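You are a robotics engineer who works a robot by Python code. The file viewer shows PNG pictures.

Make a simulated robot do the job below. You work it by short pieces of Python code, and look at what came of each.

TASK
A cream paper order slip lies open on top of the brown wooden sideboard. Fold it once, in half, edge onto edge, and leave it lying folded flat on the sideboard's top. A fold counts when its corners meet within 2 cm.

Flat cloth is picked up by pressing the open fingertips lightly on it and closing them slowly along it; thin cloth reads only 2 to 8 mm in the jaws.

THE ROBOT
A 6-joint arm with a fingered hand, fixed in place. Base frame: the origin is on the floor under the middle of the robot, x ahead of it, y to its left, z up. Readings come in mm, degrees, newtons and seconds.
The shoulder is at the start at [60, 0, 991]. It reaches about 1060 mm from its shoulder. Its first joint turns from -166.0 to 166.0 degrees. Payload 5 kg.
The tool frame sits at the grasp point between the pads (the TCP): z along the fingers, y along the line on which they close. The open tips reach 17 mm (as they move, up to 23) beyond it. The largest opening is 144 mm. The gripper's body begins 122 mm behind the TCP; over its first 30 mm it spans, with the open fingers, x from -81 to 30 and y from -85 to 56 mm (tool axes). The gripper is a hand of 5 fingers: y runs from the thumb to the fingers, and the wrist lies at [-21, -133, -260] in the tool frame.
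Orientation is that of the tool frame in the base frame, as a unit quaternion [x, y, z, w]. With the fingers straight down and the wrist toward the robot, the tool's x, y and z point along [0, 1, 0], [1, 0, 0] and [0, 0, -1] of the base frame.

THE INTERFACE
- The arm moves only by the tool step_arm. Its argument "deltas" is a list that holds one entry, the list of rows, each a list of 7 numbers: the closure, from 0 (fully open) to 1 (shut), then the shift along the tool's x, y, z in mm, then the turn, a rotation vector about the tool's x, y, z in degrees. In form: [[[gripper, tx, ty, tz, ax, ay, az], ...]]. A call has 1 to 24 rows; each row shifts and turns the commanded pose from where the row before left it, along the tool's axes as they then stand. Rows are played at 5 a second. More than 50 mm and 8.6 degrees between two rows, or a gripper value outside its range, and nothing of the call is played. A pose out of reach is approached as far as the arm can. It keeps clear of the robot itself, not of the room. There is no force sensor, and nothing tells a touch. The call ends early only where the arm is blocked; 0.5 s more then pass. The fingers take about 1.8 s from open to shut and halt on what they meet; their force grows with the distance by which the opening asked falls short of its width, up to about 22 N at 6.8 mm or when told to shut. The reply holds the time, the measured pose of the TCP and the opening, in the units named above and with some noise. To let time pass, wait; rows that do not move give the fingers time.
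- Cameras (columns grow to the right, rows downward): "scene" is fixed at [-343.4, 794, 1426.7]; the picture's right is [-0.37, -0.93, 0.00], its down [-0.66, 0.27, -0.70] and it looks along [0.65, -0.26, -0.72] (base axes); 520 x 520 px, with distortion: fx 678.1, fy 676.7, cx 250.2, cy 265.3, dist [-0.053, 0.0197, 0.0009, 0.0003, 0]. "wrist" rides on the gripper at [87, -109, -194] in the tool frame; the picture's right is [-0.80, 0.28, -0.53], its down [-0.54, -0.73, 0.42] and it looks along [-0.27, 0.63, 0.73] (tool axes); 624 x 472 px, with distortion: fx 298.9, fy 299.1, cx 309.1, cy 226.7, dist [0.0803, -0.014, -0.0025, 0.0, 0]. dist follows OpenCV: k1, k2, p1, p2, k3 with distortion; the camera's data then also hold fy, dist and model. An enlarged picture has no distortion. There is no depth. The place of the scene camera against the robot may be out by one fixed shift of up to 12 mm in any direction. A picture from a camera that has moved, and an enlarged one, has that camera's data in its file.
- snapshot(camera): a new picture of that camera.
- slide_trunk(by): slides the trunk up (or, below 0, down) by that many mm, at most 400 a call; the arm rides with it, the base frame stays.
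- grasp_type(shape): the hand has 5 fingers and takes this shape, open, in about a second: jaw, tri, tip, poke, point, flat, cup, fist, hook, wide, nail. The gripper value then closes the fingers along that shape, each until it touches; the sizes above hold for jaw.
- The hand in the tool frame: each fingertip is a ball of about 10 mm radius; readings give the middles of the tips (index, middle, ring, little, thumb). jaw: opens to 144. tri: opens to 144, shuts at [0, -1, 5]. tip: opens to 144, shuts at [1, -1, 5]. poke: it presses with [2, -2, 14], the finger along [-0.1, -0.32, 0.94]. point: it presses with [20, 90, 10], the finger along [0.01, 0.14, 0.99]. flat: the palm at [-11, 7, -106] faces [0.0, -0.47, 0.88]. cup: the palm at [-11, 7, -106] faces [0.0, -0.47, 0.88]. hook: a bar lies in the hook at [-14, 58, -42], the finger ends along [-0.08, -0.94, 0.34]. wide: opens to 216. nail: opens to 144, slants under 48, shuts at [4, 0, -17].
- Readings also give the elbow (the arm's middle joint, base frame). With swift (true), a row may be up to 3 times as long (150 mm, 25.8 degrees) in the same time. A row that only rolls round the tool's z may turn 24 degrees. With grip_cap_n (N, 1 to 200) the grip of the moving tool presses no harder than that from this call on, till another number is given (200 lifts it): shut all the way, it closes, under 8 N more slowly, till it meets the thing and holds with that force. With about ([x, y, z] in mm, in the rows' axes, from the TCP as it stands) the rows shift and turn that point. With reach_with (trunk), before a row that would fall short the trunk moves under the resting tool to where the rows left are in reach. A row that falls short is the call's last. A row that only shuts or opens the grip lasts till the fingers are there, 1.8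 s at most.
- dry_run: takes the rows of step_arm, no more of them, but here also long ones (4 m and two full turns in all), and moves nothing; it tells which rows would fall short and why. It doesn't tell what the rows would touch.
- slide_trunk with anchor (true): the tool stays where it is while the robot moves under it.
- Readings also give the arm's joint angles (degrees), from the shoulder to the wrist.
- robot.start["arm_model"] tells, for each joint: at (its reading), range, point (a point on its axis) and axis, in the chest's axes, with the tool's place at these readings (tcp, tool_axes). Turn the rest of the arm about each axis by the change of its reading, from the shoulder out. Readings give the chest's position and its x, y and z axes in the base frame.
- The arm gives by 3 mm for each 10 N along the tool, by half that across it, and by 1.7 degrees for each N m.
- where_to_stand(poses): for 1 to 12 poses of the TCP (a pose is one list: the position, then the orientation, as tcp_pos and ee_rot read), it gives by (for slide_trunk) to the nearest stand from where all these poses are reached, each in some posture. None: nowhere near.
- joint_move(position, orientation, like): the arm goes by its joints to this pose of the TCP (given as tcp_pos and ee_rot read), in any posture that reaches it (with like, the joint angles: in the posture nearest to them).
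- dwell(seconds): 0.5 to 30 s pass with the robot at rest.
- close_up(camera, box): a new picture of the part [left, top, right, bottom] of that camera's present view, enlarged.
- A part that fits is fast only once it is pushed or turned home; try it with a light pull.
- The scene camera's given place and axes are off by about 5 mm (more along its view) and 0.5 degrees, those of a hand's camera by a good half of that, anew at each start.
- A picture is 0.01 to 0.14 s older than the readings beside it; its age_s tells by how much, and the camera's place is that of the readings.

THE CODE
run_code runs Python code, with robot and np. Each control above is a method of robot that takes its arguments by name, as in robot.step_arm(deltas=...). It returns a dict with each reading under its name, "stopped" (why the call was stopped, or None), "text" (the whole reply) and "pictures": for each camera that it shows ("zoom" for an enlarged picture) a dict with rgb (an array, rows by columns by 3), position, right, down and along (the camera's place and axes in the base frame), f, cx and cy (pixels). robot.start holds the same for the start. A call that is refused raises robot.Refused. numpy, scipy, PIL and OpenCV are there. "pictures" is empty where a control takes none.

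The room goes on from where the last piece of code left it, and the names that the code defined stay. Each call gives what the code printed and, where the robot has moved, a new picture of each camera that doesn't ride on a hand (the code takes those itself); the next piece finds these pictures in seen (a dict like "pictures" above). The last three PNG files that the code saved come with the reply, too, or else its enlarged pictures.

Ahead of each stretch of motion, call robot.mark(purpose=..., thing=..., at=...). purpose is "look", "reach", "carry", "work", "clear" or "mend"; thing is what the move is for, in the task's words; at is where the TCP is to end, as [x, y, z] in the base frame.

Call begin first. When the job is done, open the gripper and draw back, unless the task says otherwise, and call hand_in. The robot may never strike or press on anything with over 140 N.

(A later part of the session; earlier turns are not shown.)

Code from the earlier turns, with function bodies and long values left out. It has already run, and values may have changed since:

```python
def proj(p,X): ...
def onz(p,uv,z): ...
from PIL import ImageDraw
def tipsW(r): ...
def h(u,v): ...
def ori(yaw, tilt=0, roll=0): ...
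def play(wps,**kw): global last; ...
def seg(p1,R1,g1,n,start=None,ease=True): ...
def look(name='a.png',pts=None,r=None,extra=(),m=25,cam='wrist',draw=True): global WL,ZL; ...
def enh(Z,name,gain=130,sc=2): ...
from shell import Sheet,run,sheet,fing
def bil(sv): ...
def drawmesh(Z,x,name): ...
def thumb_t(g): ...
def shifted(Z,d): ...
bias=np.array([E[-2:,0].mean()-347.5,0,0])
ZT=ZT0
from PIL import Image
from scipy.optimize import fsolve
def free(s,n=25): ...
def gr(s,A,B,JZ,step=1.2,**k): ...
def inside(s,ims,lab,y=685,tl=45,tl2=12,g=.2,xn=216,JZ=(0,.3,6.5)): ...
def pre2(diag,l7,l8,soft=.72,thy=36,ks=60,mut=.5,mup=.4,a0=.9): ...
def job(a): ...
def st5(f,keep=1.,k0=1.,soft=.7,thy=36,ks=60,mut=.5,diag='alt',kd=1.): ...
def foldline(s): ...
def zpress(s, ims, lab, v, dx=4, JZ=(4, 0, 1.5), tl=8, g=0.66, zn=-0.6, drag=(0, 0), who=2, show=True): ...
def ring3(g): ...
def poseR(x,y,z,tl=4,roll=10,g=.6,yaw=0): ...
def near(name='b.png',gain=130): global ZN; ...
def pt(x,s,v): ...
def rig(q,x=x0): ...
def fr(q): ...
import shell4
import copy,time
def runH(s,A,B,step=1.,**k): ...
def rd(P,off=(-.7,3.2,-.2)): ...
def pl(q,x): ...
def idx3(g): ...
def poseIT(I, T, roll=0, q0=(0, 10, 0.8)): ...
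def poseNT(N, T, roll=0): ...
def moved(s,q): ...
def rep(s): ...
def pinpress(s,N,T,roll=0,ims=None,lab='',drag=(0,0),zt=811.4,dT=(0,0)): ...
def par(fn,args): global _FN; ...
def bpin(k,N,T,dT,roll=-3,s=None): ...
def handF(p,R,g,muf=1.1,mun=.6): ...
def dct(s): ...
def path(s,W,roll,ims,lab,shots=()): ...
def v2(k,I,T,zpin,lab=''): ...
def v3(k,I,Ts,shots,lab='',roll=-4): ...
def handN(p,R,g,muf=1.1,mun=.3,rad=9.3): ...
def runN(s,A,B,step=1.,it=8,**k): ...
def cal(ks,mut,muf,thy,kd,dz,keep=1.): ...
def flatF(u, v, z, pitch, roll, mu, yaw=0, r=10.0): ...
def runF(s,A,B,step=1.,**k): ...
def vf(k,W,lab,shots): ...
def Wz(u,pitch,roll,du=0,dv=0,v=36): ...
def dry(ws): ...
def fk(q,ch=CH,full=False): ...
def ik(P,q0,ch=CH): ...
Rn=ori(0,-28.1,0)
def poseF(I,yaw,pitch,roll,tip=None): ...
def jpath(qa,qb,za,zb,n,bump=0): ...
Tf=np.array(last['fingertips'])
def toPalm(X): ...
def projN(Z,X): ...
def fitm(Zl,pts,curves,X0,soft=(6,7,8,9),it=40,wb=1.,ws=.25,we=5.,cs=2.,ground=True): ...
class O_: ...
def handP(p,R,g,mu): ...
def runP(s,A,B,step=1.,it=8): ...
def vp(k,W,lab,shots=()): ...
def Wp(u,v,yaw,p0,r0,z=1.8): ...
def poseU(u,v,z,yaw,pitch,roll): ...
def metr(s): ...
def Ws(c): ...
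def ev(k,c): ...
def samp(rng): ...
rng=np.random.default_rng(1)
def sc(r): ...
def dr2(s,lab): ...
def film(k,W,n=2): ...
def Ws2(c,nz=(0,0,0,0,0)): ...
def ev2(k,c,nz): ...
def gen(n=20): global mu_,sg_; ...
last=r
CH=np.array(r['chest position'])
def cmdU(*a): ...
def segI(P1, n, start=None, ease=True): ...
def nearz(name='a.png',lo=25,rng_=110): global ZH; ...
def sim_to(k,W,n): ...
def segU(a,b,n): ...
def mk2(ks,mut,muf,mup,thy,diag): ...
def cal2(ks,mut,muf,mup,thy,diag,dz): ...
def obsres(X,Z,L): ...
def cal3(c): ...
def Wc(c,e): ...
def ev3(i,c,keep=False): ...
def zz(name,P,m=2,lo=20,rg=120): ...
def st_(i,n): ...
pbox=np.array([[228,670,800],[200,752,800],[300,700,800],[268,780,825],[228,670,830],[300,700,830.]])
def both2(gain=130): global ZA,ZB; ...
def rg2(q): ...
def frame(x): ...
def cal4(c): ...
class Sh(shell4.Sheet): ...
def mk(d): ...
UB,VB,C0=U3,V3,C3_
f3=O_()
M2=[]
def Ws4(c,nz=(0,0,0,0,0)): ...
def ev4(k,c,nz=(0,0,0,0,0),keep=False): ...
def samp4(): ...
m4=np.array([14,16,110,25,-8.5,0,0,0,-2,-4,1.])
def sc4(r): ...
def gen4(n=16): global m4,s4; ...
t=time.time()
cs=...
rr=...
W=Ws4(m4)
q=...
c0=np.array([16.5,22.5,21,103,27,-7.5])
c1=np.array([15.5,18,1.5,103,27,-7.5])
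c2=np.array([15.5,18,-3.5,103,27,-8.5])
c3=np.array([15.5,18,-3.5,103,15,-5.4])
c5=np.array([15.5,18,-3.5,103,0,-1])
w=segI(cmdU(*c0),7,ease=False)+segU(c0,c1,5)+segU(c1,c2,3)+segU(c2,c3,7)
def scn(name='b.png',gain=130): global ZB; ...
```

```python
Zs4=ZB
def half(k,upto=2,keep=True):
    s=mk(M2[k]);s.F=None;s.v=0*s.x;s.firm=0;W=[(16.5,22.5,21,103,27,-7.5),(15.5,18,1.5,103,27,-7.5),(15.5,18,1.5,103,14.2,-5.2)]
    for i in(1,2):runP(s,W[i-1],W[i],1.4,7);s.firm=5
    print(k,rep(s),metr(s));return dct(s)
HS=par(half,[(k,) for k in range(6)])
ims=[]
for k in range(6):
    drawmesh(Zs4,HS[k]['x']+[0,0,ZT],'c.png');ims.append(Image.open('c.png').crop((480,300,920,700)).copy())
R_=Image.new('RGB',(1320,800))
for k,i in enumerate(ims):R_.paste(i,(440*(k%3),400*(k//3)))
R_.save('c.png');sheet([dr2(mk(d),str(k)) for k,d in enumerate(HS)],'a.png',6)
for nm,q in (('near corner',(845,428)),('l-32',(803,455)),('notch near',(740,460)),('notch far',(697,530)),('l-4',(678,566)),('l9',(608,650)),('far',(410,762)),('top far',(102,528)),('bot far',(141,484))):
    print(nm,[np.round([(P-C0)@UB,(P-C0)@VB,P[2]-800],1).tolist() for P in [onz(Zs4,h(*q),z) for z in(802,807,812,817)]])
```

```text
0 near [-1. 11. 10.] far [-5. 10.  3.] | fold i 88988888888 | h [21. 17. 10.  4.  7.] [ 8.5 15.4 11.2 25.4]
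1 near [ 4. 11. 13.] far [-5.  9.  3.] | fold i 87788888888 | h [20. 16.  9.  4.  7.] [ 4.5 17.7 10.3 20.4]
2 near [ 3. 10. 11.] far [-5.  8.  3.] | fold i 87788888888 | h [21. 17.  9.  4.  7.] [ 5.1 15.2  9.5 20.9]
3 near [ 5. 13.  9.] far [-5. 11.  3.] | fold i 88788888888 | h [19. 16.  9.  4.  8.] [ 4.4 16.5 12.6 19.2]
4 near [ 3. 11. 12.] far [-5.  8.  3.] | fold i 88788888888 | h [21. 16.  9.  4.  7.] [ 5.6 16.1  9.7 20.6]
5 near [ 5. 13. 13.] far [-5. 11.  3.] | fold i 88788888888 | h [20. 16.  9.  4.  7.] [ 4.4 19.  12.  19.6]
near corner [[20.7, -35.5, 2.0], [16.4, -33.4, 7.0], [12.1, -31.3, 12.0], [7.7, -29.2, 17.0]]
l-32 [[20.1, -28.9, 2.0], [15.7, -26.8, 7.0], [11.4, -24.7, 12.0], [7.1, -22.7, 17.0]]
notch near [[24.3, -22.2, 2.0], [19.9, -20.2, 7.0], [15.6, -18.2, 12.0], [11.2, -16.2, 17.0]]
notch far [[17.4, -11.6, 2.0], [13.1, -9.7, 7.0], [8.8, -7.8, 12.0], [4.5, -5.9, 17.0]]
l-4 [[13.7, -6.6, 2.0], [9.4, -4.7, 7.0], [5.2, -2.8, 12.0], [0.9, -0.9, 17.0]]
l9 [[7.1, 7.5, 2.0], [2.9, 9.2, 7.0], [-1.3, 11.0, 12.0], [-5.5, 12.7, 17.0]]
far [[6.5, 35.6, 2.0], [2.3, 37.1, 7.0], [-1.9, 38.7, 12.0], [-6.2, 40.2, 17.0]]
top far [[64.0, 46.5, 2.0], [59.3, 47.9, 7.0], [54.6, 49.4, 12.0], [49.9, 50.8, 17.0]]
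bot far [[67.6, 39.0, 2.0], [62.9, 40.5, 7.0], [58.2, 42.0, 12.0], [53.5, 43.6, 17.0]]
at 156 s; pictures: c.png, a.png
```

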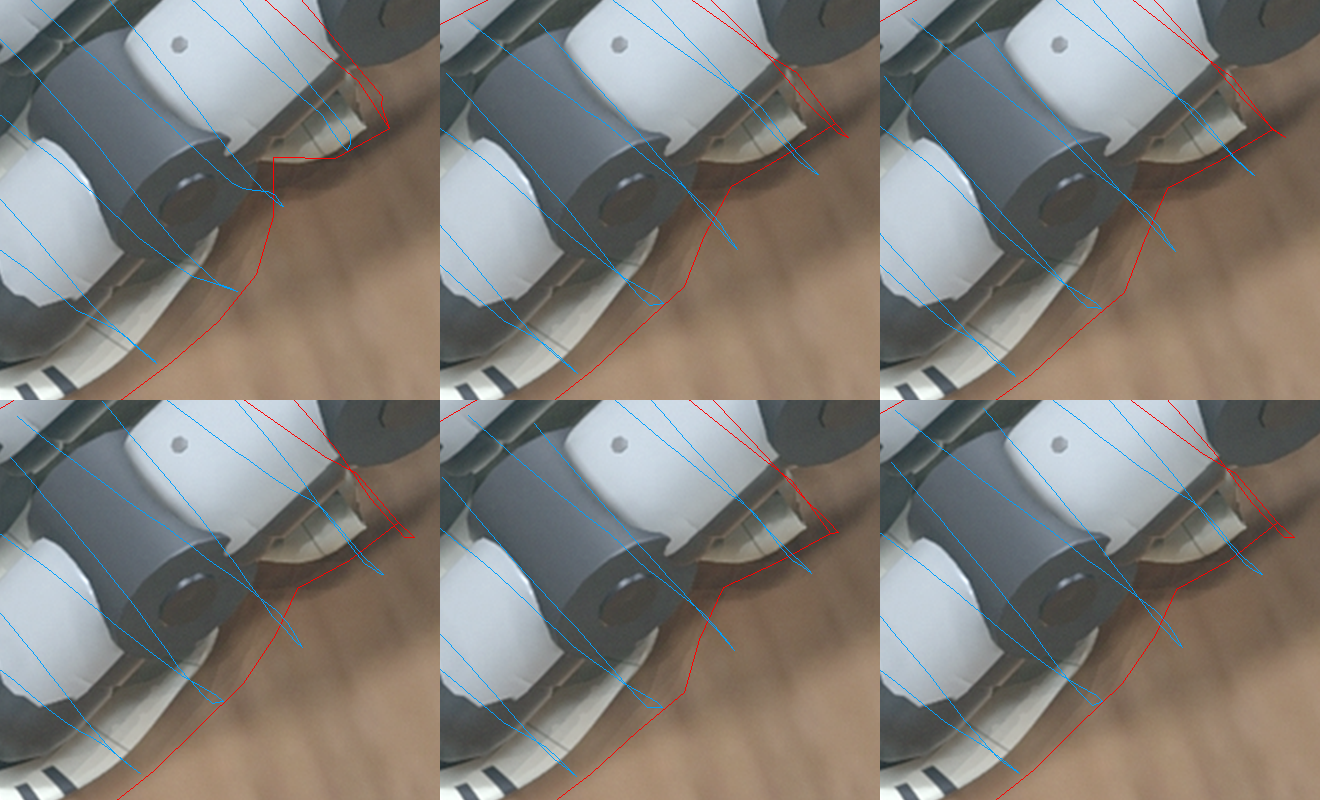

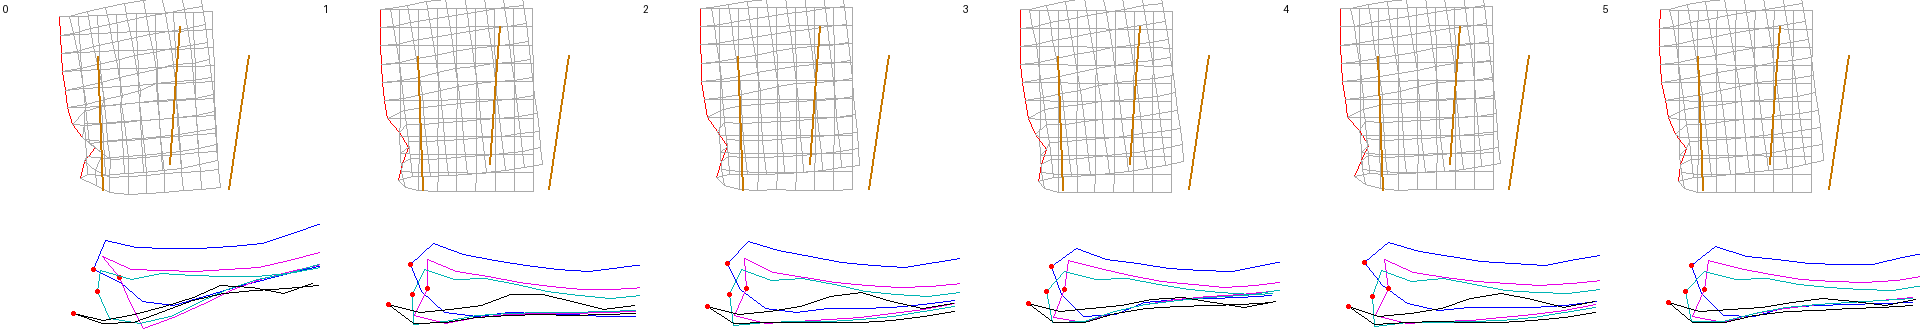

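```python
def sil(x,Z):
    P=np.array([proj(Z,X) for X in x+[0,0,ZT]]).reshape(17,11,2);return P
def cal5(c):
    ks,mut,muf,mup,thy,diag,soft,k0,du=c
    s=st5(f3,keep=1.,k0=k0,ks=ks,mut=mut,thy=thy,diag=diag,soft=soft);s.muf=muf;s.mup=mup;free(s,10);d0=dct(s);s=mk(d0)
    s.F=None;s.v=0*s.x;s.firm=0;W=np.array([(16.5,22.5,21,103,27,-7.5),(15.5,18,1.5,103,27,-7.5),(15.5,18,1.5,103,14.2,-5.2)])+[du,0,0,0,0,0]
    for i in(1,2):runP(s,W[i-1],W[i],1.4,7);s.firm=5
    def out(v):
        ss=np.linspace(-16,16,33);P=np.array([proj(Zs4,X) for X in bil(np.c_[ss,np.full(33,v)])@s.x+[0,0,ZT]]);return P[np.argmax(P@[.7,.7])]
    e=np.array([out(v)-h(*q) for v,q in((-38.1,(845,428)),(-32,(803,455)),(-4.6,(678,566)),(9.1,(608,650)),(38.1,(410,762)))])/3.6
    n18=(out(-18.3)-h(715,492))@[.7,.7]/3.6
    e-=e[3:].mean(0)*.7
    return np.sqrt((e**2).sum()+max(n18,0)**2),c,e,n18,rep(s),metr(s),d0,dct(s)
E5=[];t=time.time()
while time.time()-t<220:
    E5+=[r for r in par(cal5,[((float(np.exp(rng.uniform(np.log(8),np.log(50)))),rng.uniform(.06,.35),rng.uniform(.3,1.2),rng.uniform(.15,.7),rng.uniform(26,42),str(rng.choice(['alt','uni'])),rng.uniform(.45,.8),rng.uniform(1,3),rng.uniform(-3,1)),) for _ in range(2)]) if r]
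E5.sort(key=lambda r:r[0]);print(len(E5))
for r in E5[:12]:print(round(r[0],1),[round(a,2) if not isinstance(a,str) else a for a in r[1]],r[2].round().tolist(),round(r[3],1),r[4],r[5])
ims=[]
for k in range(6):
    drawmesh(Zs4,E5[k][7]['x']+[0,0,ZT],'c.png');ims.append(Image.open('c.png').crop((480,300,920,700)).copy())
R_=Image.new('RGB',(1320,800))
for k,i in enumerate(ims):R_.paste(i,(440*(k%3),400*(k//3)))
R_.save('c.png');sheet([dr2(mk(r[7]),str(k)) for k,r in enumerate(E5[:6])],'a.png',6)
```

```text
102
6.2 [32.33, 0.28, 0.56, 0.63, 33.22, 'uni', 0.53, 1.15, -1.0] [[-2.0, 0.0], [-3.0, -1.0], [-1.0, -1.0], [0.0, -1.0], [2.0, 3.0]] 2.8 near [-5. 11. 16.] far [-15.  -3.  34.] | fold i 89998888888 | h [20. 16. 10.  2.  8.] [11.8 20.  37.4 34.9]
7.1 [29.61, 0.07, 0.53, 0.47, 30.87, 'alt', 0.53, 2.1, -1.68] [[-1.0, 1.0], [-2.0, -2.0], [2.0, 1.0], [1.0, 0.0], [2.0, 3.0]] 4.8 near [-1.  9. 11.] far [-4.  7.  3.] | fold i 89998888888 | h [19. 16. 10.  4.  7.] [ 9.4 14.3  8.7 24.6]
7.5 [39.62, 0.09, 0.41, 0.28, 26.74, 'alt', 0.62, 2.25, -2.47] [[-2.0, 2.0], [-3.0, -2.0], [2.0, 1.0], [1.0, 0.0], [2.0, 3.0]] 4.3 near [-2.  5.  3.] far [-3.  4.  3.] | fold i 89998888888 | h [19. 16. 10.  3.  7.] [10.1  6.2  6.2 23.7]
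7.5 [17.69, 0.09, 0.51, 0.19, 33.88, 'uni', 0.57, 2.68, -2.7] [[-0.0, -3.0], [-1.0, -3.0], [2.0, 1.0], [1.0, 0.0], [1.0, 3.0]] 4.3 near [-1.  9.  6.] far [-4.  7.  4.] | fold i 89998888888 | h [20. 16. 10.  2.  7.] [ 8.  10.4  9.1 23.7]
7.8 [14.41, 0.13, 0.59, 0.48, 32.82, 'uni', 0.61, 1.65, -1.83] [[0.0, -2.0], [0.0, -2.0], [3.0, 2.0], [1.0, 0.0], [1.0, 2.0]] 5.9 near [-1.  9.  7.] far [-4.  9.  4.] | fold i 88988888888 | h [20. 16.  9.  3.  7.] [ 8.3 11.8 10.4 24. ]
7.9 [13.75, 0.19, 0.7, 0.69, 26.01, 'uni', 0.68, 2.99, -2.91] [[0.0, -2.0], [0.0, -2.0], [2.0, 1.0], [1.0, -0.0], [1.0, 3.0]] 6.1 near [-0.  9.  7.] far [-4.  8.  4.] | fold i 88988888888 | h [20. 16. 10.  3.  7.] [ 8.1 11.3 10.2 23.5]
8.1 [27.09, 0.06, 0.64, 0.56, 35.52, 'alt', 0.5, 1.17, 0.75] [[-1.0, 0.0], [-0.0, -2.0], [3.0, 1.0], [1.0, 0.0], [1.0, 2.0]] 6.3 near [-0.  9.  6.] far [-5.  8.  3.] | fold i 88998888888 | h [20. 17. 10.  4.  7.] [ 9.2 11.   9.7 23.5]
8.1 [14.2, 0.09, 0.83, 0.67, 39.47, 'uni', 0.5, 1.59, -1.14] [[0.0, -2.0], [-0.0, -3.0], [3.0, 1.0], [1.0, 0.0], [1.0, 2.0]] 5.8 near [ 0. 10.  6.] far [-5.  9.  3.] | fold i 88988888888 | h [20. 17. 10.  3.  7.] [ 8.2 11.8 11.1 24.1]
8.1 [17.01, 0.07, 0.5, 0.45, 33.37, 'uni', 0.79, 1.82, -1.01] [[-0.0, -3.0], [-1.0, -3.0], [3.0, 1.0], [1.0, 0.0], [2.0, 2.0]] 5.6 near [-1.  9.  8.] far [-5.  9.  3.] | fold i 88988888888 | h [21. 17. 10.  3.  7.] [ 8.8 12.6 10.3 24.4]
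8.2 [16.23, 0.15, 0.4, 0.61, 39.99, 'uni', 0.5, 1.08, -2.23] [[0.0, -2.0], [0.0, -2.0], [3.0, 2.0], [1.0, 0.0], [1.0, 2.0]] 6.2 near [-0.  9.  7.] far [-4.  9.  4.] | fold i 88988888888 | h [20. 16. 10.  2.  7.] [ 8.3 11.5 10.4 24. ]
8.3 [13.65, 0.13, 0.34, 0.23, 41.22, 'uni', 0.53, 2.1, -1.1] [[1.0, -2.0], [0.0, -2.0], [3.0, 2.0], [1.0, 0.0], [1.0, 2.0]] 6.3 near [-1. 10.  9.] far [-5.  9.  3.] | fold i 88988888888 | h [21. 17. 10.  3.  7.] [ 8.6 13.5 10.6 25.2]
8.3 [23.95, 0.09, 0.63, 0.36, 34.97, 'alt', 0.47, 2.35, 0.98] [[-1.0, -0.0], [0.0, -2.0], [3.0, 1.0], [1.0, 0.0], [1.0, 2.0]] 6.6 near [-0.  9.  6.] far [-5.  8.  3.] | fold i 88998888888 | h [20. 17. 10.  4.  7.] [ 8.7 11.3  9.8 22.7]
at 156 s; pictures: c.png, a.png
```

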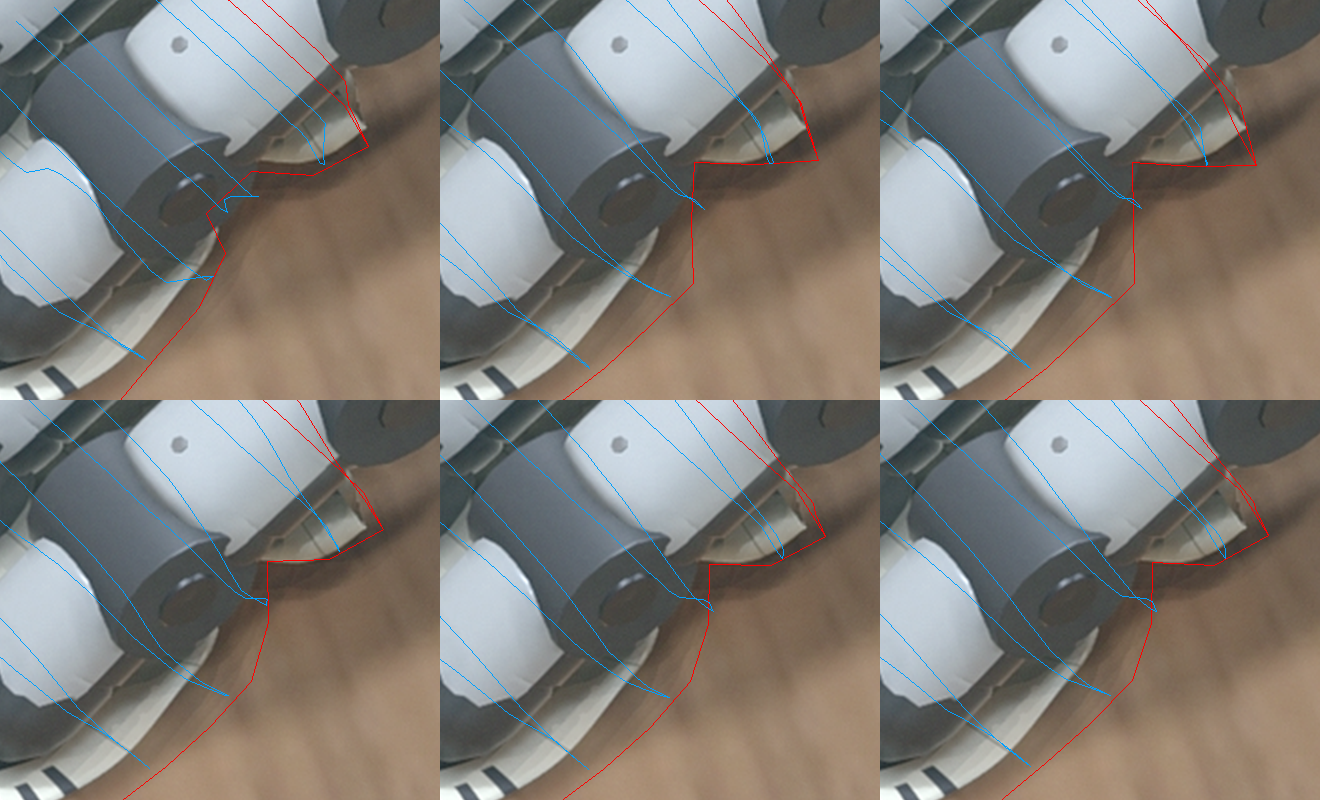

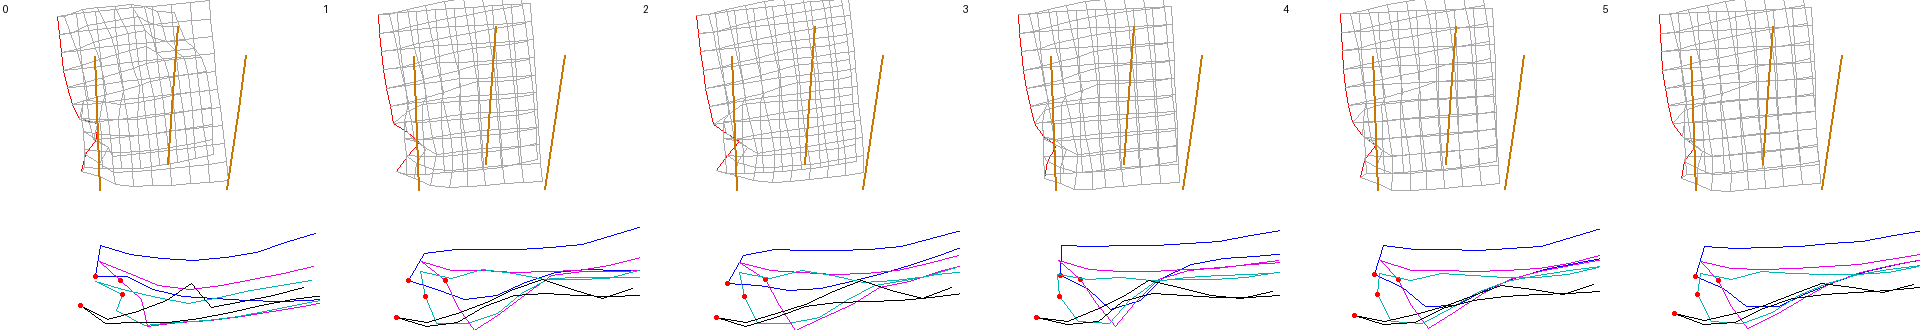

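```python
def lifted(k):
    s=mk(E5[k][7]);s.firm=0;B=np.array([15.5+E5[k][1][-1],18,1.5,103,14.2,-5.2]);e=np.array([0,0,1.,0,0,0]);runP(s,B,B+10*e,1.8,7);runP(s,B+10*e,B+32*e,5,7);free(s,10);print(k,rep(s),metr(s));return dct(s)
L5=par(lifted,[(k,) for k in range(1,9)])
def onward(k):
    s=mk(E5[k][7]);s.firm=5;du=E5[k][1][-1];A=np.array([15.5+du,18,1.5,103,14.2,-5.2]);B=np.array([15.5+du,18,1.5,103,0,-1]);runP(s,A,B,1.3,7);s.firm=0;e=np.array([0,0,1.,0,0,0]);runP(s,B,B+10*e,1.8,7);runP(s,B+10*e,B+32*e,5,7);free(s,10);print('on',k,rep(s),metr(s));return dct(s)
O5=par(onward,[(k,) for k in range(1,9)])
class Sj(shell4.Sheet):
    def contacts(s,x,F,F0):
        I,w,nn,gap,mu,vb=shell4.Sheet.contacts(s,x,F,F0)
        if getattr(s,'firm',0) and F:
            P=np.where((w.sum(1)>.5)[:,None],(x[I]*w[:,:,None]).sum(1),x[I[:,0]])
            for c,ax,r,*_ in F:
                if c[2]<r+2.6:mu=np.where(np.linalg.norm(P[:,:2]-c[:2],axis=1)<8,mu*s.firm,mu)
        return I,w,nn,gap,mu,vb
def mkj(d):
    s=Sj.__new__(Sj);s.__dict__.update(copy.deepcopy(d));s.floor=None;return s
def W3(u,v,z,fr=None):
    U,V,C=fr if fr is not None else (UB,VB,C0);return C+u*U+v*V+[0,0,ZT+z]
def poseJ(I,T,roll,fr=None):
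    # I: index (u,v,gap under it); T: thumb (u,v,gap under it)
    return poseIT(W3(I[0],I[1],I[2]+9.6,fr),W3(T[0],T[1],T[2]+11,fr),roll,q0=(105,5,.8))
def runJ(s,A,B,step=1.3,it=7):
    n=int(max(np.linalg.norm(a[0]-b[0]) for a,b in zip(handF(*A),handF(*B)))/step)+2
    for p,R,g in seg(*B,n,start=A,ease=False):s.step(handF(p,R,g,s.muf,max(.5,s.muf*.8)),it)
def drj(s,lab):
    F=s.F;s.F=None;im=dr2(s,lab);s.F=F;d=ImageDraw.Draw(im)
    for c,ax,r,*_ in F or []:
        u=60+2.4*((c-C0)@UB);v=100-2.4*((c-C0)@VB);d.ellipse([u-2.4*r,v-2.4*r,u+2.4*r,v+2.4*r],outline=(200,120,0))
    return im
def evj(k,c,nz=(0,0,0),keep=False,L=None):
    s=mkj((L or L5)[k]);s.F=None;s.v=0*s.x;s.firm=0;ims=[];fr=frame(s.x+[0,0,ZT])
    ui,vi,u0,v0,u1,v1,u2,v2,pull=c;d=np.array([nz[0],nz[1],0]);I=np.array([ui,vi,1.5])+d
    Ws_=[(I+[0,0,26],(u0,v0,44)),(I,(u0,v0,29)),(I,(u0,v0,22)),(I,(u1,v1,12)),(I,(u2,v2,1.7)),(I,(u2,v2-pull,1.7))]
    P=[poseJ(a,np.array(b)+d,0,fr) for a,b in Ws_]
    for i in range(1,len(P)):
        runJ(s,P[i-1],P[i],2.2 if i==1 else 1.2);s.firm=5
        if keep and i>1:ims.append(drj(s,'%d %d %s'%(k,i,metr(s))))
    m1=metr(s);r1=rep(s);s.firm=0;B=P[-1]
    runJ(s,B,(B[0]+[0,0,8],B[1],B[2]),1.8);runJ(s,(B[0]+[0,0,8],B[1],B[2]),(B[0]+[0,0,32],B[1],B[2]),5);free(s,8)
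    if keep:s.F=None;ims.append(drj(s,'free %s'%metr(s)))
    return k,c,m1,metr(s),r1,rep(s),(dct(s) if keep else None),ims
c=(10,14,13,-27,13,-31,11,-33,4)
rr=par(evj,[(k,c,(0,0,0),True) for k in range(6)])
for r in rr:print('    ',r[0],r[2],r[3],r[5])
sheet(sum([r[7] for r in rr],[]),'a.png',5)
```

```text
1 near [ 3. 10. 20.] far [-3.  7.  8.] | fold i 88978888888 | h [26. 23. 17. 11. 13.] [ 6.  22.3 10.9 25.9]
2 near [ 1.  9. 15.] far [-3.  6.  4.] | fold i 88988888888 | h [25. 22. 15.  9. 11.] [ 7.6 17.4  7.7 24.7]
3 near [ 3. 10. 17.] far [-3.  7.  3.] | fold i 88988888888 | h [26. 23. 16. 10. 11.] [ 5.6 19.9  7.9 26. ]
4 near [ 2. 11. 24.] far [-4.  8.  6.] | fold i 88988888888 | h [27. 23. 17. 10. 11.] [ 5.4 26.4 10.4 27.1]
5 near [ 2. 10. 21.] far [-3.  6.  2.] | fold i 88988888888 | h [26. 23. 15.  9. 11.] [ 6.1 23.2  7.2 25.9]
6 near [ 3. 10. 19.] far [-4.  8.  6.] | fold i 88978888888 | h [27. 24. 17. 11. 13.] [ 5.8 21.6 10.8 27.1]
7 near [ 3. 12. 26.] far [-4. 10. 12.] | fold i 88988888888 | h [27. 24. 19. 11. 12.] [ 4.8 28.8 15.6 28.6]
8 near [ 3. 11. 20.] far [-4.  8.  3.] | fold i 88988888888 | h [26. 23. 16. 10. 12.] [ 5.9 23.5  8.8 26. ]
on 1 near [-3.  4. 21.] far [-3.  3. 14.] | fold i 89998888888 | h [23. 20. 15.  9. 11.] [ 9.8 21.4 14.9 25.6]
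on 2 near [-10.  -2.  23.] far [-1. -4.  9.] | fold i 99998888888 | h [17. 16. 15.  8. 10.] [ 6.9 24.9  9.5 26.5]
on 3 near [-16.  -4.  24.] far [-6. -4. 28.] | fold i 99998888888 | h [13. 16. 12. 10. 10.] [ 5.  29.1 29.5 29.1]
on 4 near [-14.   7.  40.] far [-5.  2. 30.] | fold i 99988888888 | h [20. 14. 15. 12. 15.] [11.4 43.2 30.1 43.6]
on 5 near [-16.  -1.  32.] far [-9. -3. 40.] | fold i 99988888888 | h [15. 15. 16. 15. 21.] [11.9 35.5 41.5 43.2]
on 6 near [-6.  7. 23.] far [-7.  6. 20.] | fold i 89998888888 | h [21. 19. 16.  8. 10.] [10.  25.  21.9 35.1]
on 7 near [-10.   2.   6.] far [-1. -1. 19.] | fold i 99988888888 | h [13. 19. 14. 14. 20.] [12.  12.  19.  24.8]
on 8 near [ 2. 11. 28.] far [-7.  9. 33.] | fold i 88988888888 | h [19. 16. 24. 16. 17.] [ 9.2 29.6 35.  35.5]
     0 [13.4  9.9  5.8 28.4] [10.8 14.7 11.8 34.3] near [ 4.  6. 13.] far [-2.  5. 11.] | fold i 88978888888 | h [25. 22. 14.  9. 11.]
     1 [22.1  7.6 19.3 33.2] [22.3 39.  35.1 33.8] near [-23.  28. -14.] far [  6. -10.  33.] | fold i 77678888888 | h [18. 17. 17. 20. 28.]
     2 [12.   9.3  9.9 26.3] [ 9.6 22.7  7.6 29.2] near [ 1. 12. 19.] far [-2.  5.  5.] | fold i 88988888888 | h [22. 22. 12.  7.  8.]
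     3 [ 9.7 12.7  9.2 26.2] [ 8.4 27.9  7.8 32.4] near [ 2. 16. 23.] far [-3.  7.  2.] | fold i 88988888888 | h [24. 22. 13.  7.  8.]
     4 [20.1  8.5 11.  29.2] [20.4 10.4  9.6 30.5] near [2. 8. 6.] far [-3.  6.  7.] | fold i 88988888888 | h [14. 23. 13.  5.  8.]
     5 [13.8 10.   6.1 25.3] [10.7 21.9  8.8 35.1] near [ 3. 11. 19.] far [-3.  6.  6.] | fold i 88978888888 | h [25. 22. 13.  7.  8.]
at 156 s; pictures: a.png
```

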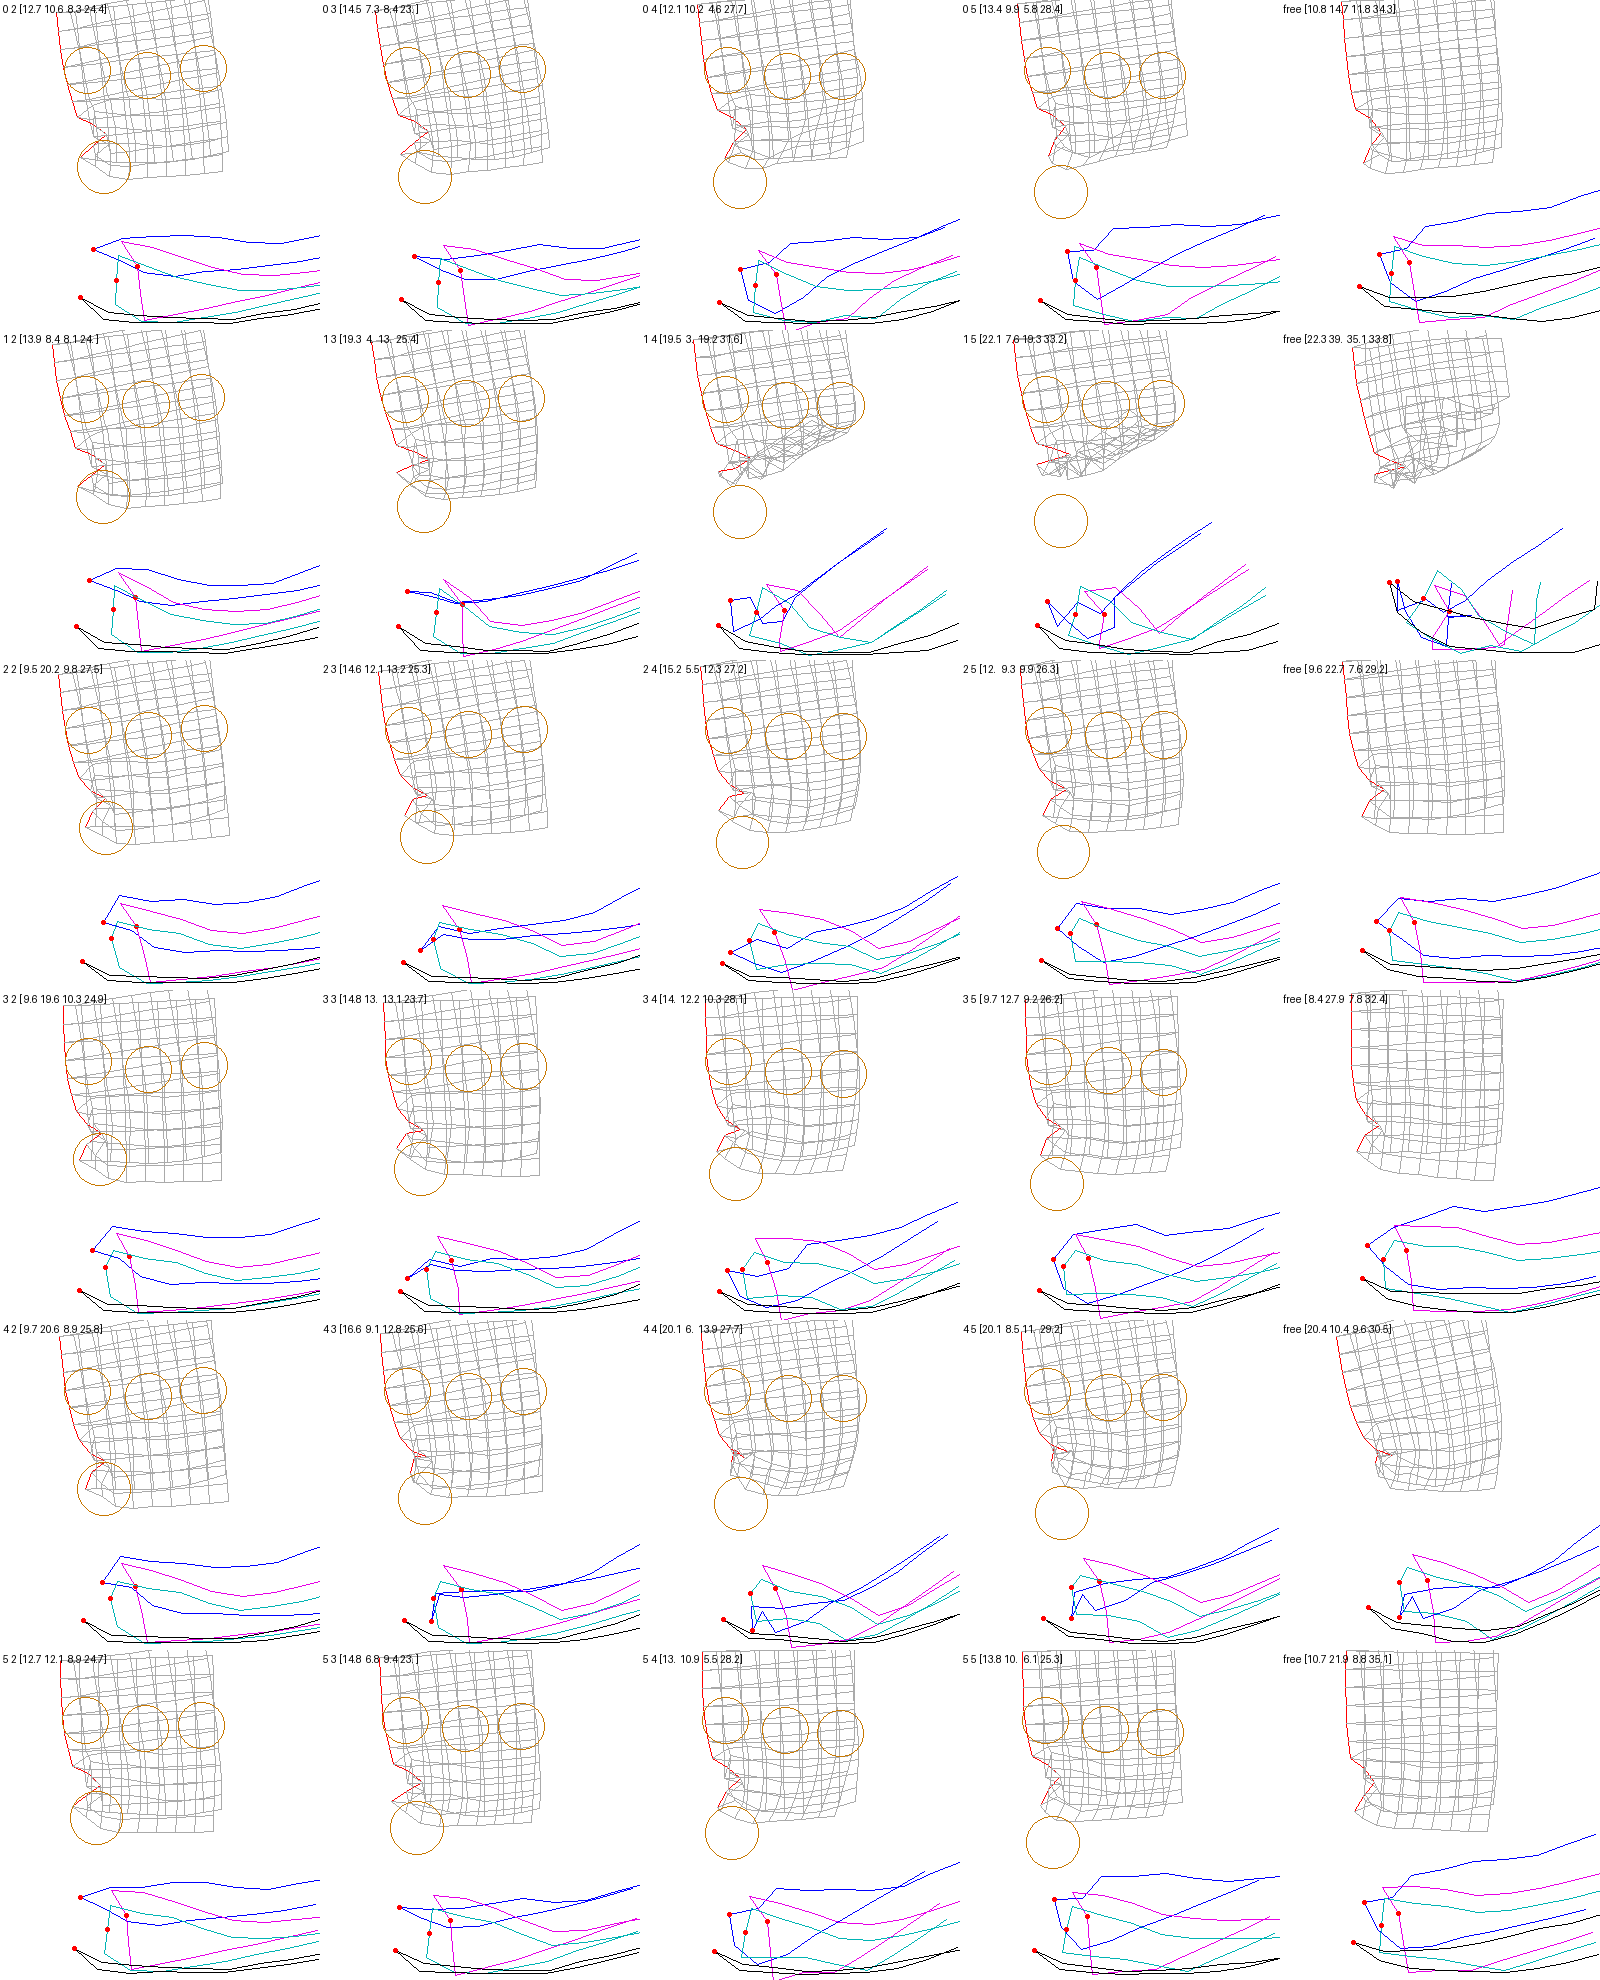

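```python
def evc(k,c,keep=False):
    s=mk(E5[k][7]);s.firm=5;s.v=0*s.x;du=E5[k][1][-1];u=15.5+du;y1,p1,r1,y2,p2,r2,y3=c;ims=[]
    W=np.array([(u,18,1.5,103,14.2,-5.2),(u,18,1.5,y1,p1,r1),(u,18,1.5,y2,p2,r2),(u,18,1.5,y3,0,-1)])
    for i in(1,2,3):
        runP(s,W[i-1],W[i],1.4,7)
        if keep:ims.append(dr2(s,'%d %d %s'%(k,i,metr(s))))
    m1=metr(s);r1=rep(s);s.firm=0;B=W[-1];e=np.array([0,0,1.,0,0,0]);runP(s,B,B+8*e,1.8,7);runP(s,B+8*e,B+28*e,5,7);free(s,7)
    if keep:s.F=None;ims.append(dr2(s,'free %s'%metr(s)))
    return k,c,m1,metr(s),r1,rep(s),(dct(s) if keep else None),ims
RC=[];t=time.time()
while time.time()-t<380:
    p1=rng.uniform(6,20);p2=rng.uniform(2,min(p1,12));d1=rng.uniform(-25,25);d2=rng.uniform(-25,25)
    c=np.round([103+d1,p1,-np.clip(.41*p1+rng.uniform(-5,5),0,1.3*p1),103+d2,p2,-np.clip(.41*p2+rng.uniform(-3,3),0,1.3*p2),103+d2*rng.uniform(0,1)])
    rr=[r for r in par(evc,[(int(k),c) for k in rng.choice(np.arange(1,9),2,replace=False)]) if r];RC.append((np.mean([sc4(r) for r in rr]),c,rr))
RC.sort(key=lambda a:a[0]);print(len(RC),np.percentile([a[0] for a in RC],[10,50,90]))
for a,c,rr in RC[:12]:
    print(round(a),c.astype(int).tolist())
    for r in rr:print('    ',r[0],r[3],r[5])
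```

```text
75 [44.7 58.7 67.4]
39 [81, 14, -6, 81, 6, -2, 100]
     1 [ 5.1  9.5 10.9 18.1] near [-2.  1.  9.] far [-2.  1. 11.] | fold i 99998888888 | h [14. 13. 12.  7.  9.]
     2 [ 5.6 17.1 13.1 20.3] near [-10.  -3.  14.] far [-0. -5. 12.] | fold i 99998888888 | h [16. 15. 13.  8. 11.]
41 [82, 12, -8, 104, 3, -2, 103]
     4 [ 5.  20.1 21.8 22.2] near [-12.  -2.  16.] far [-4. -3. 21.] | fold i 99998888888 | h [13. 16. 14.  8.  9.]
     5 [ 4.9 11.8 11.2 18.4] near [-11.  -3.   2.] far [-2. -3. 11.] | fold i 99998888888 | h [12. 15. 13.  9.  6.]
42 [123, 10, -7, 115, 9, -1, 105]
     4 [ 4.8  9.7  2.6 21.3] near [-8. -2.  5.] far [-1. -2.  1.] | fold i 99988888888 | h [21. 20. 16.  8.  9.]
     1 [ 5.4 21.9 11.3 23.1] near [-11.  -1.  19.] far [-1. -4. 11.] | fold i 99998888888 | h [18. 15. 13.  8. 10.]
42 [90, 9, -4, 113, 2, 0, 106]
     4 [ 5.2  8.9  0.8 23.1] near [-4.  1.  8.] far [-0.  0.  1.] | fold i 99988888888 | h [23. 22. 14.  9. 11.]
     3 [ 4.2 25.4 21.6 22.3] near [-14.  -3.  21.] far [-5. -4. 21.] | fold i 99998888888 | h [14. 17. 12.  9.  8.]
43 [124, 12, -9, 119, 6, -4, 111]
     2 [ 6.8 20.2 14.  19.2] near [-14.  -6.  13.] far [ 2. -9. 11.] | fold i 99998888888 | h [16. 17. 15. 10. 14.]
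     4 [ 5.  10.2  2.5 21.6] near [-8. -1.  6.] far [-1. -2.  1.] | fold i 99988888888 | h [22. 21. 13.  8.  9.]
44 [105, 9, -6, 88, 3, -3, 91]
     8 [ 5.2 20.1 20.9 22.1] near [-13.  -2.  15.] far [-4. -2. 20.] | fold i 99998888888 | h [12. 15. 13.  7.  7.]
     4 [ 5.5 15.5 16.5 20. ] near [-13.  -4.   8.] far [-3. -4. 16.] | fold i 99998888888 | h [12. 15. 13.  8.  9.]
44 [123, 14, -10, 110, 5, -2, 108]
     4 [ 5.  17.7  9.4 20.4] near [-10.  -2.  14.] far [-1. -2.  9.] | fold i 99998888888 | h [19. 19. 12.  7.  6.]
     3 [ 5.  21.8 22.3 22.2] near [-14.  -4.  17.] far [-4. -4. 22.] | fold i 99998888888 | h [12. 15. 14.  8.  9.]
44 [117, 13, -4, 80, 2, 0, 97]
     5 [ 6.2 12.9  4.5 17.8] near [-11.  -3.   5.] far [-2. -4.  2.] | fold i 99998888888 | h [15. 17. 10.  7.  8.]
     3 [ 4.3 27.  24.6 24. ] near [-17.  -5.  21.] far [-5. -5. 23.] | fold i 99998888888 | h [12. 15. 11.  9.  9.]
45 [119, 18, -12, 95, 12, -6, 97]
     3 [ 4.5 30.  26.7 26.6] near [-16.  -4.  25.] far [-6. -4. 26.] | fold i 99998888888 | h [13. 16. 12.  9.  8.]
     4 [ 4.9 11.   2.2 21.6] near [-7. -1.  8.] far [-1. -2.  1.] | fold i 99988888888 | h [22. 21. 14.  8.  9.]
46 [123, 14, -3, 100, 12, -5, 103]
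     1 [ 7.2 21.1 19.  25. ] near [-7.  1. 20.] far [-2. -1. 19.] | fold i 99998888888 | h [18. 15. 12.  6. 10.]
     3 [ 5.2 10.9  3.3 20.9] near [-9. -2.  5.] far [-1. -3.  2.] | fold i 99988888888 | h [21. 21. 13.  9. 10.]
46 [100, 6, 0, 112, 5, -1, 111]
     4 [10.5  9.5 13.8 20.1] near [-2.  8.  4.] far [-4.  7. 11.] | fold i 88988888888 | h [20. 16. 14.  9. 10.]
     3 [ 5.2 15.6  6.5 21.1] near [-7. -1. 14.] far [-0. -2.  6.] | fold i 99988888888 | h [21. 21. 13.  8. 11.]
48 [107, 10, -2, 95, 6, -5, 98]
     6 [11.  19.1 13.3 28.8] near [-3.  7. 18.] far [-4.  5. 12.] | fold i 89998888888 | h [23. 19. 14.  8. 12.]
     7 [ 5.2  7.2  1.6 22. ] near [-5.  1.  5.] far [-1.  1. -0.] | fold i 89988888888 | h [22. 21. 16.  9. 11.]
at 156 s; pictures: none, as the robot has not moved
```

```python
def poseK(I,psi,uT,zT,fr,roll=0):
    U,V,C=fr;yaw=np.degrees(np.arctan2(U[1],U[0]))+psi;Iw=W3(I[0],I[1],I[2]+9.6,fr)
    def mkp(q):
        R=ori(yaw,q[0],roll);return Iw-R.apply(idx3(q[1])),R,float(q[1])
    def f(q):
        p,R,g=mkp(q);T=p+R.apply(thumb_t(g));return [(T-C)@U-uT,T[2]-ZT-11-zT]
    return mkp(fsolve(f,[10,.75]))
def evk(k,c,nz=(0,0),keep=False,L=None):
    s=mkj((L or L5)[k]);s.F=None;s.v=0*s.x;s.firm=0;ims=[];fr=frame(s.x+[0,0,ZT])
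    ui,vi,psi,dpu=c[:4];I=np.array([ui+nz[0],vi+nz[1],1.5]);T=np.array(c[4:]).reshape(-1,2)+[nz[0],0]
    P=[poseK(I+[-dpu,0,26],psi,T[0,0]-dpu-3,T[0,1]+22,fr)]+[poseK(I,psi,a,max(b,1.7),fr) for a,b in T]
    for i in range(1,len(P)):
        runJ(s,P[i-1],P[i],2. if i==1 else 1.3);s.firm=5
        if keep:ims.append(drj(s,'%d %d %s'%(k,i,metr(s))))
    m1=metr(s);r1=rep(s);s.firm=0;B=P[-1]
    runJ(s,B,(B[0]+[0,0,8],B[1],B[2]),1.8);runJ(s,(B[0]+[0,0,8],B[1],B[2]),(B[0]+[0,0,32],B[1],B[2]),5);free(s,8)
    if keep:s.F=None;ims.append(drj(s,'free %s'%metr(s)))
    return k,c,m1,metr(s),r1,rep(s),(dct(s) if keep else None),ims
c=(55,-6,0,0, -4,16, 12,15, 18,8, 10,4, 8,1.7)
t=time.time();rr=par(evk,[(k,c,(0,0),True) for k in range(6)]);print(time.time()-t)
for r in rr:print('    ',r[0],r[2],r[3],r[5])
sheet(sum([r[7] for r in rr],[]),'a.png',6)
```

```text
21.56051230430603
     0 [ 7.1  8.1 12.1 30.9] [ 6.9 12.9 10.8 25. ] near [4. 9. 8.] far [-2.  8.  7.] | fold i 66678888888 | h [25. 23. 17. 15. 20.]
     1 [ 8.1  6.  12.  31.4] [ 9.1 10.7  9.5 25. ] near [1. 8. 7.] far [-2.  6.  7.] | fold i 66678888888 | h [25. 22. 16. 13. 17.]
     2 [ 5.7  5.8 15.1 25.2] [ 4.3 14.5 24.5 26.1] near [9. 7. 8.] far [10.  5. 22.] | fold i 66666677888 | h [24. 24. 22. 19. 24.]
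     3 [ 5.6  6.7 15.  25.4] [ 4.3 16.1 23.  26. ] near [10.  8. 10.] far [ 9.  7. 20.] | fold i 66666667888 | h [24. 24. 22. 19. 24.]
     4 [ 6.5  5.5 39.3 37.6] [23.3 15.9 37.9 56.5] near [-7.  0. 14.] far [-21. -24.  20.] | fold i 5666666666e | h [14.  5.  9. 16. 37.]
     5 [ 4.2  8.1 13.1 21.7] [ 4.4 14.  15.5 22.6] near [ 7. 12.  2.] far [-2. 10. 11.] | fold i 66678888888 | h [20. 22. 18. 17. 20.]
at 156 s; pictures: a.png
```

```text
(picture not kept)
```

```python
c=(57,-8,0,0, 28,26, 28,4, 20,3, 12,3, 7,1.7)
t=time.time();rr=par(evk,[(k,c,(0,0),True) for k in range(6)]);print(time.time()-t)
for r in rr:print('    ',r[0],r[2],r[3],r[5])
sheet(sum([r[7] for r in rr],[]),'a.png',6)
for c in[(57,-8,0,0, 26,26, 24,14, 16,10, 10,5, 7,1.7),(57,-8,0,-6, 22,26, 20,16, 14,10, 9,5, 7,1.7),(57,-2,0,0, 28,26, 28,4, 20,3, 12,3, 7,1.7),(57,-14,0,0, 28,26, 28,4, 20,3, 12,3, 7,1.7)]:
    rr=par(evk,[(k,c) for k in range(6)]);print(c)
    for r in rr:print('    ',r[0],r[2],r[3],r[5])
```

```text
20.643224477767944
     0 [21.5 13.1  9.1 15.5] [24.9 25.9 25.  47.7] near [-16.  -3.  20.] far [ 17. -14.  12.] | fold i 77878777777 | h [25. 19. 28. 26. 22.]
     1 [16.5  8.8 12.1 26.1] [14.3 10.4  8.6 23.4] near [3. 8. 6.] far [-2.  7.  5.] | fold i 87678888888 | h [21. 22. 16. 13. 17.]
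     2 [ 9.5 11.4 27.1 32.4] [ 5.7  7.4 12.4 19. ] near [-4.  5.  3.] far [-3.  4. 11.] | fold i 88988888888 | h [19. 17. 13.  7. 10.]
     3 [21.  10.3 11.  17.5] [22.2  9.7 11.  46.7] near [ 7.  5. -5.] far [-3. 11. -0.] | fold i 76678888888 | h [13. 20. 14.  8.  8.]
     4 [17.8 11.7  9.5 17.8] [20.2  9.3 10.6 37. ] near [ 2.  6. -7.] far [-4.  9.  2.] | fold i 79678888888 | h [14. 18. 14. 11. 15.]
     5 [17.3 13.3 10.6 16.9] [18.7 19.2 16.3 21.5] near [ 4. 16.  9.] far [-6. 15.  3.] | fold i 77788888888 | h [15.  9. 20. 17. 21.]
(57, -8, 0, 0, 26, 26, 24, 14, 16, 10, 10, 5, 7, 1.7)
     0 [23.9  7.3 42.4 48.7] [20.7 33.4 29.3 54.3] near [-14. -16.  26.] far [ 5.  9. 28.] | fold i 8899a889992 | h [22. 12. 12. 15. 32.]
     1 [21.   4.9 10.5 42.7] [43.7 17.8 23.1 42.9] near [-14.   0.  12.] far [-10.  20.  -5.] | fold i ddd10e10e10eaa | h [17. 12. 19. 27. 43.]
     2 [ 9.5  8.5 51.5 41.3] [10.6 24.3 55.9 42.8] near [16.  2. 18.] far [ 30. -20.  42.] | fold i 99999888877 | h [16. 15. 19. 22. 34.]
     3 [ 9.2  7.6 21.1 21.1] [10.3 17.2 20.2 19.6] near [ 0. 15.  9.] far [-6. 10. 17.] | fold i 88988888888 | h [18. 14. 19. 10.  9.]
     4 [11.7  6.6 23.7 23.8] [12.8 16.4 25.1 23.7] near [-3.  7. 15.] far [-7.  6. 23.] | fold i 99988888888 | h [ 9. 10. 14.  6. 10.]
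     5 [27.2  7.8 44.2 49.1] [35.1 17.9 48.2 48.2] near [-4. -1. 17.] far [ -3. -42.  23.] | fold i 9999a8888a9 | h [23. 11. 14. 21. 29.]
(57, -8, 0, -6, 22, 26, 20, 16, 14, 10, 9, 5, 7, 1.7)
     0 [12.7 10.8  7.5 36.6] [12.6 10.7  8.7 24.9] near [ 8.  7. -1.] far [-2.  7.  5.] | fold i 87978888888 | h [21. 24. 18. 15. 19.]
     1 [19.9  2.5  9.4 60.8] [17.6 11.1 10.  26.8] near [1. 6. 9.] far [-3.  2.  9.] | fold i 89998888888 | h [21. 21. 16. 13. 22.]
     2 [ 7.9  3.7 58.5 46.8] [11.5 38.5 70.  55.7] near [31. 14. 18.] far [37. 23. 55.] | fold i 12222888887 | h [11. 20. 27. 27. 32.]
     3 [16.4  7.8 10.8 13.8] [21.5  8.2  8.5 19.6] near [2. 8. 2.] far [-2.  8.  3.] | fold i 89988888888 | h [ 6. 17. 16.  8. 10.]
     4 [13.5  7.1  9.5 12.2] [15.2  2.3 16.1 32. ] near [-2. -1.  0.] far [ 8. -4. 14.] | fold i 99988888888 | h [ 9. 19. 24. 25. 32.]
     5 [24.9  6.2  9.8 23.6] [26.8  2.7 15.  25.9] near [ 0. -3.  1.] far [ 4. -3. 14.] | fold i 88998888888 | h [ 9. 12. 16. 15. 26.]
(57, -2, 0, 0, 28, 26, 28, 4, 20, 3, 12, 3, 7, 1.7)
     0 [ 5.7 10.3  8.  18.1] [ 4.9 16.9  9.1 19.2] near [ 8. 11. 10.] far [-3.  8.  3.] | fold i 77778888888 | h [19. 15.  9. 10. 15.]
     1 [17.2  6.5 33.8 34.7] [12.3 13.3 30.2 30.9] near [ 2.  8. 11.] far [-7.  0. 29.] | fold i 87778888888 | h [19. 16.  8. 11. 20.]
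     2 [ 1.8  8.5 15.  13.8] [ 1.5 11.9 10.1 11.4] near [5. 9. 7.] far [-5.  7.  5.] | fold i 88888888888 | h [11.  9.  6.  8. 11.]
     3 [ 1.7 10.1 12.9  9.7] [ 1.4 11.1 10.1 11.4] near [5. 9. 5.] far [-5.  8.  5.] | fold i 88888888888 | h [11.  9.  7.  8. 11.]
     4 [ 1.6  8.4 10.7  9.4] [ 1.1 10.5  9.  11.7] near [4. 7. 7.] far [-4.  6.  5.] | fold i 88888888888 | h [12.  9.  6.  7. 10.]
     5 [ 6.4 11.5 11.3 26.1] [ 6.  15.4 10.2 19.1] near [ 6. 11.  9.] far [-4.  8.  4.] | fold i 77778888888 | h [19. 16. 10. 10. 17.]
(57, -14, 0, 0, 28, 26, 28, 4, 20, 3, 12, 3, 7, 1.7)
     0 [10.3 10.4  7.9 39.1] [ 9.5 10.8  8.7 25.2] near [6. 8. 5.] far [-2.  6.  5.] | fold i 87978888888 | h [22. 24. 17. 13. 16.]
     1 [11.3  7.9  6.3 40.3] [10.5  8.5  6.6 24.8] near [4. 7. 3.] far [-2.  6.  3.] | fold i 88978888888 | h [22. 23. 16. 11. 14.]
     2 [10.   8.1  9.8 25.7] [ 9.3  9.4  8.  22.9] near [1. 7. 6.] far [-2.  6.  4.] | fold i 88988888888 | h [19. 23. 17. 12. 14.]
     3 [10.3  8.9 10.3 23.7] [10.   8.   8.7 23. ] near [ 1.  8. -0.] far [-3.  8.  3.] | fold i 88988888888 | h [18. 23. 17. 11. 13.]
     4 [16.9  7.3  7.4 30.3] [18.9  7.9  7.1 21.5] near [1. 8. 2.] far [-1.  6.  3.] | fold i 89988888888 | h [11. 21. 16. 11. 15.]
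     5 [11.3 10.4  9.2 37.4] [ 9.8 14.4  9.1 25.3] near [ 6. 10.  8.] far [-3.  7.  4.] | fold i 87978888888 | h [21. 24. 17. 13. 16.]
at 156 s; pictures: a.png
```

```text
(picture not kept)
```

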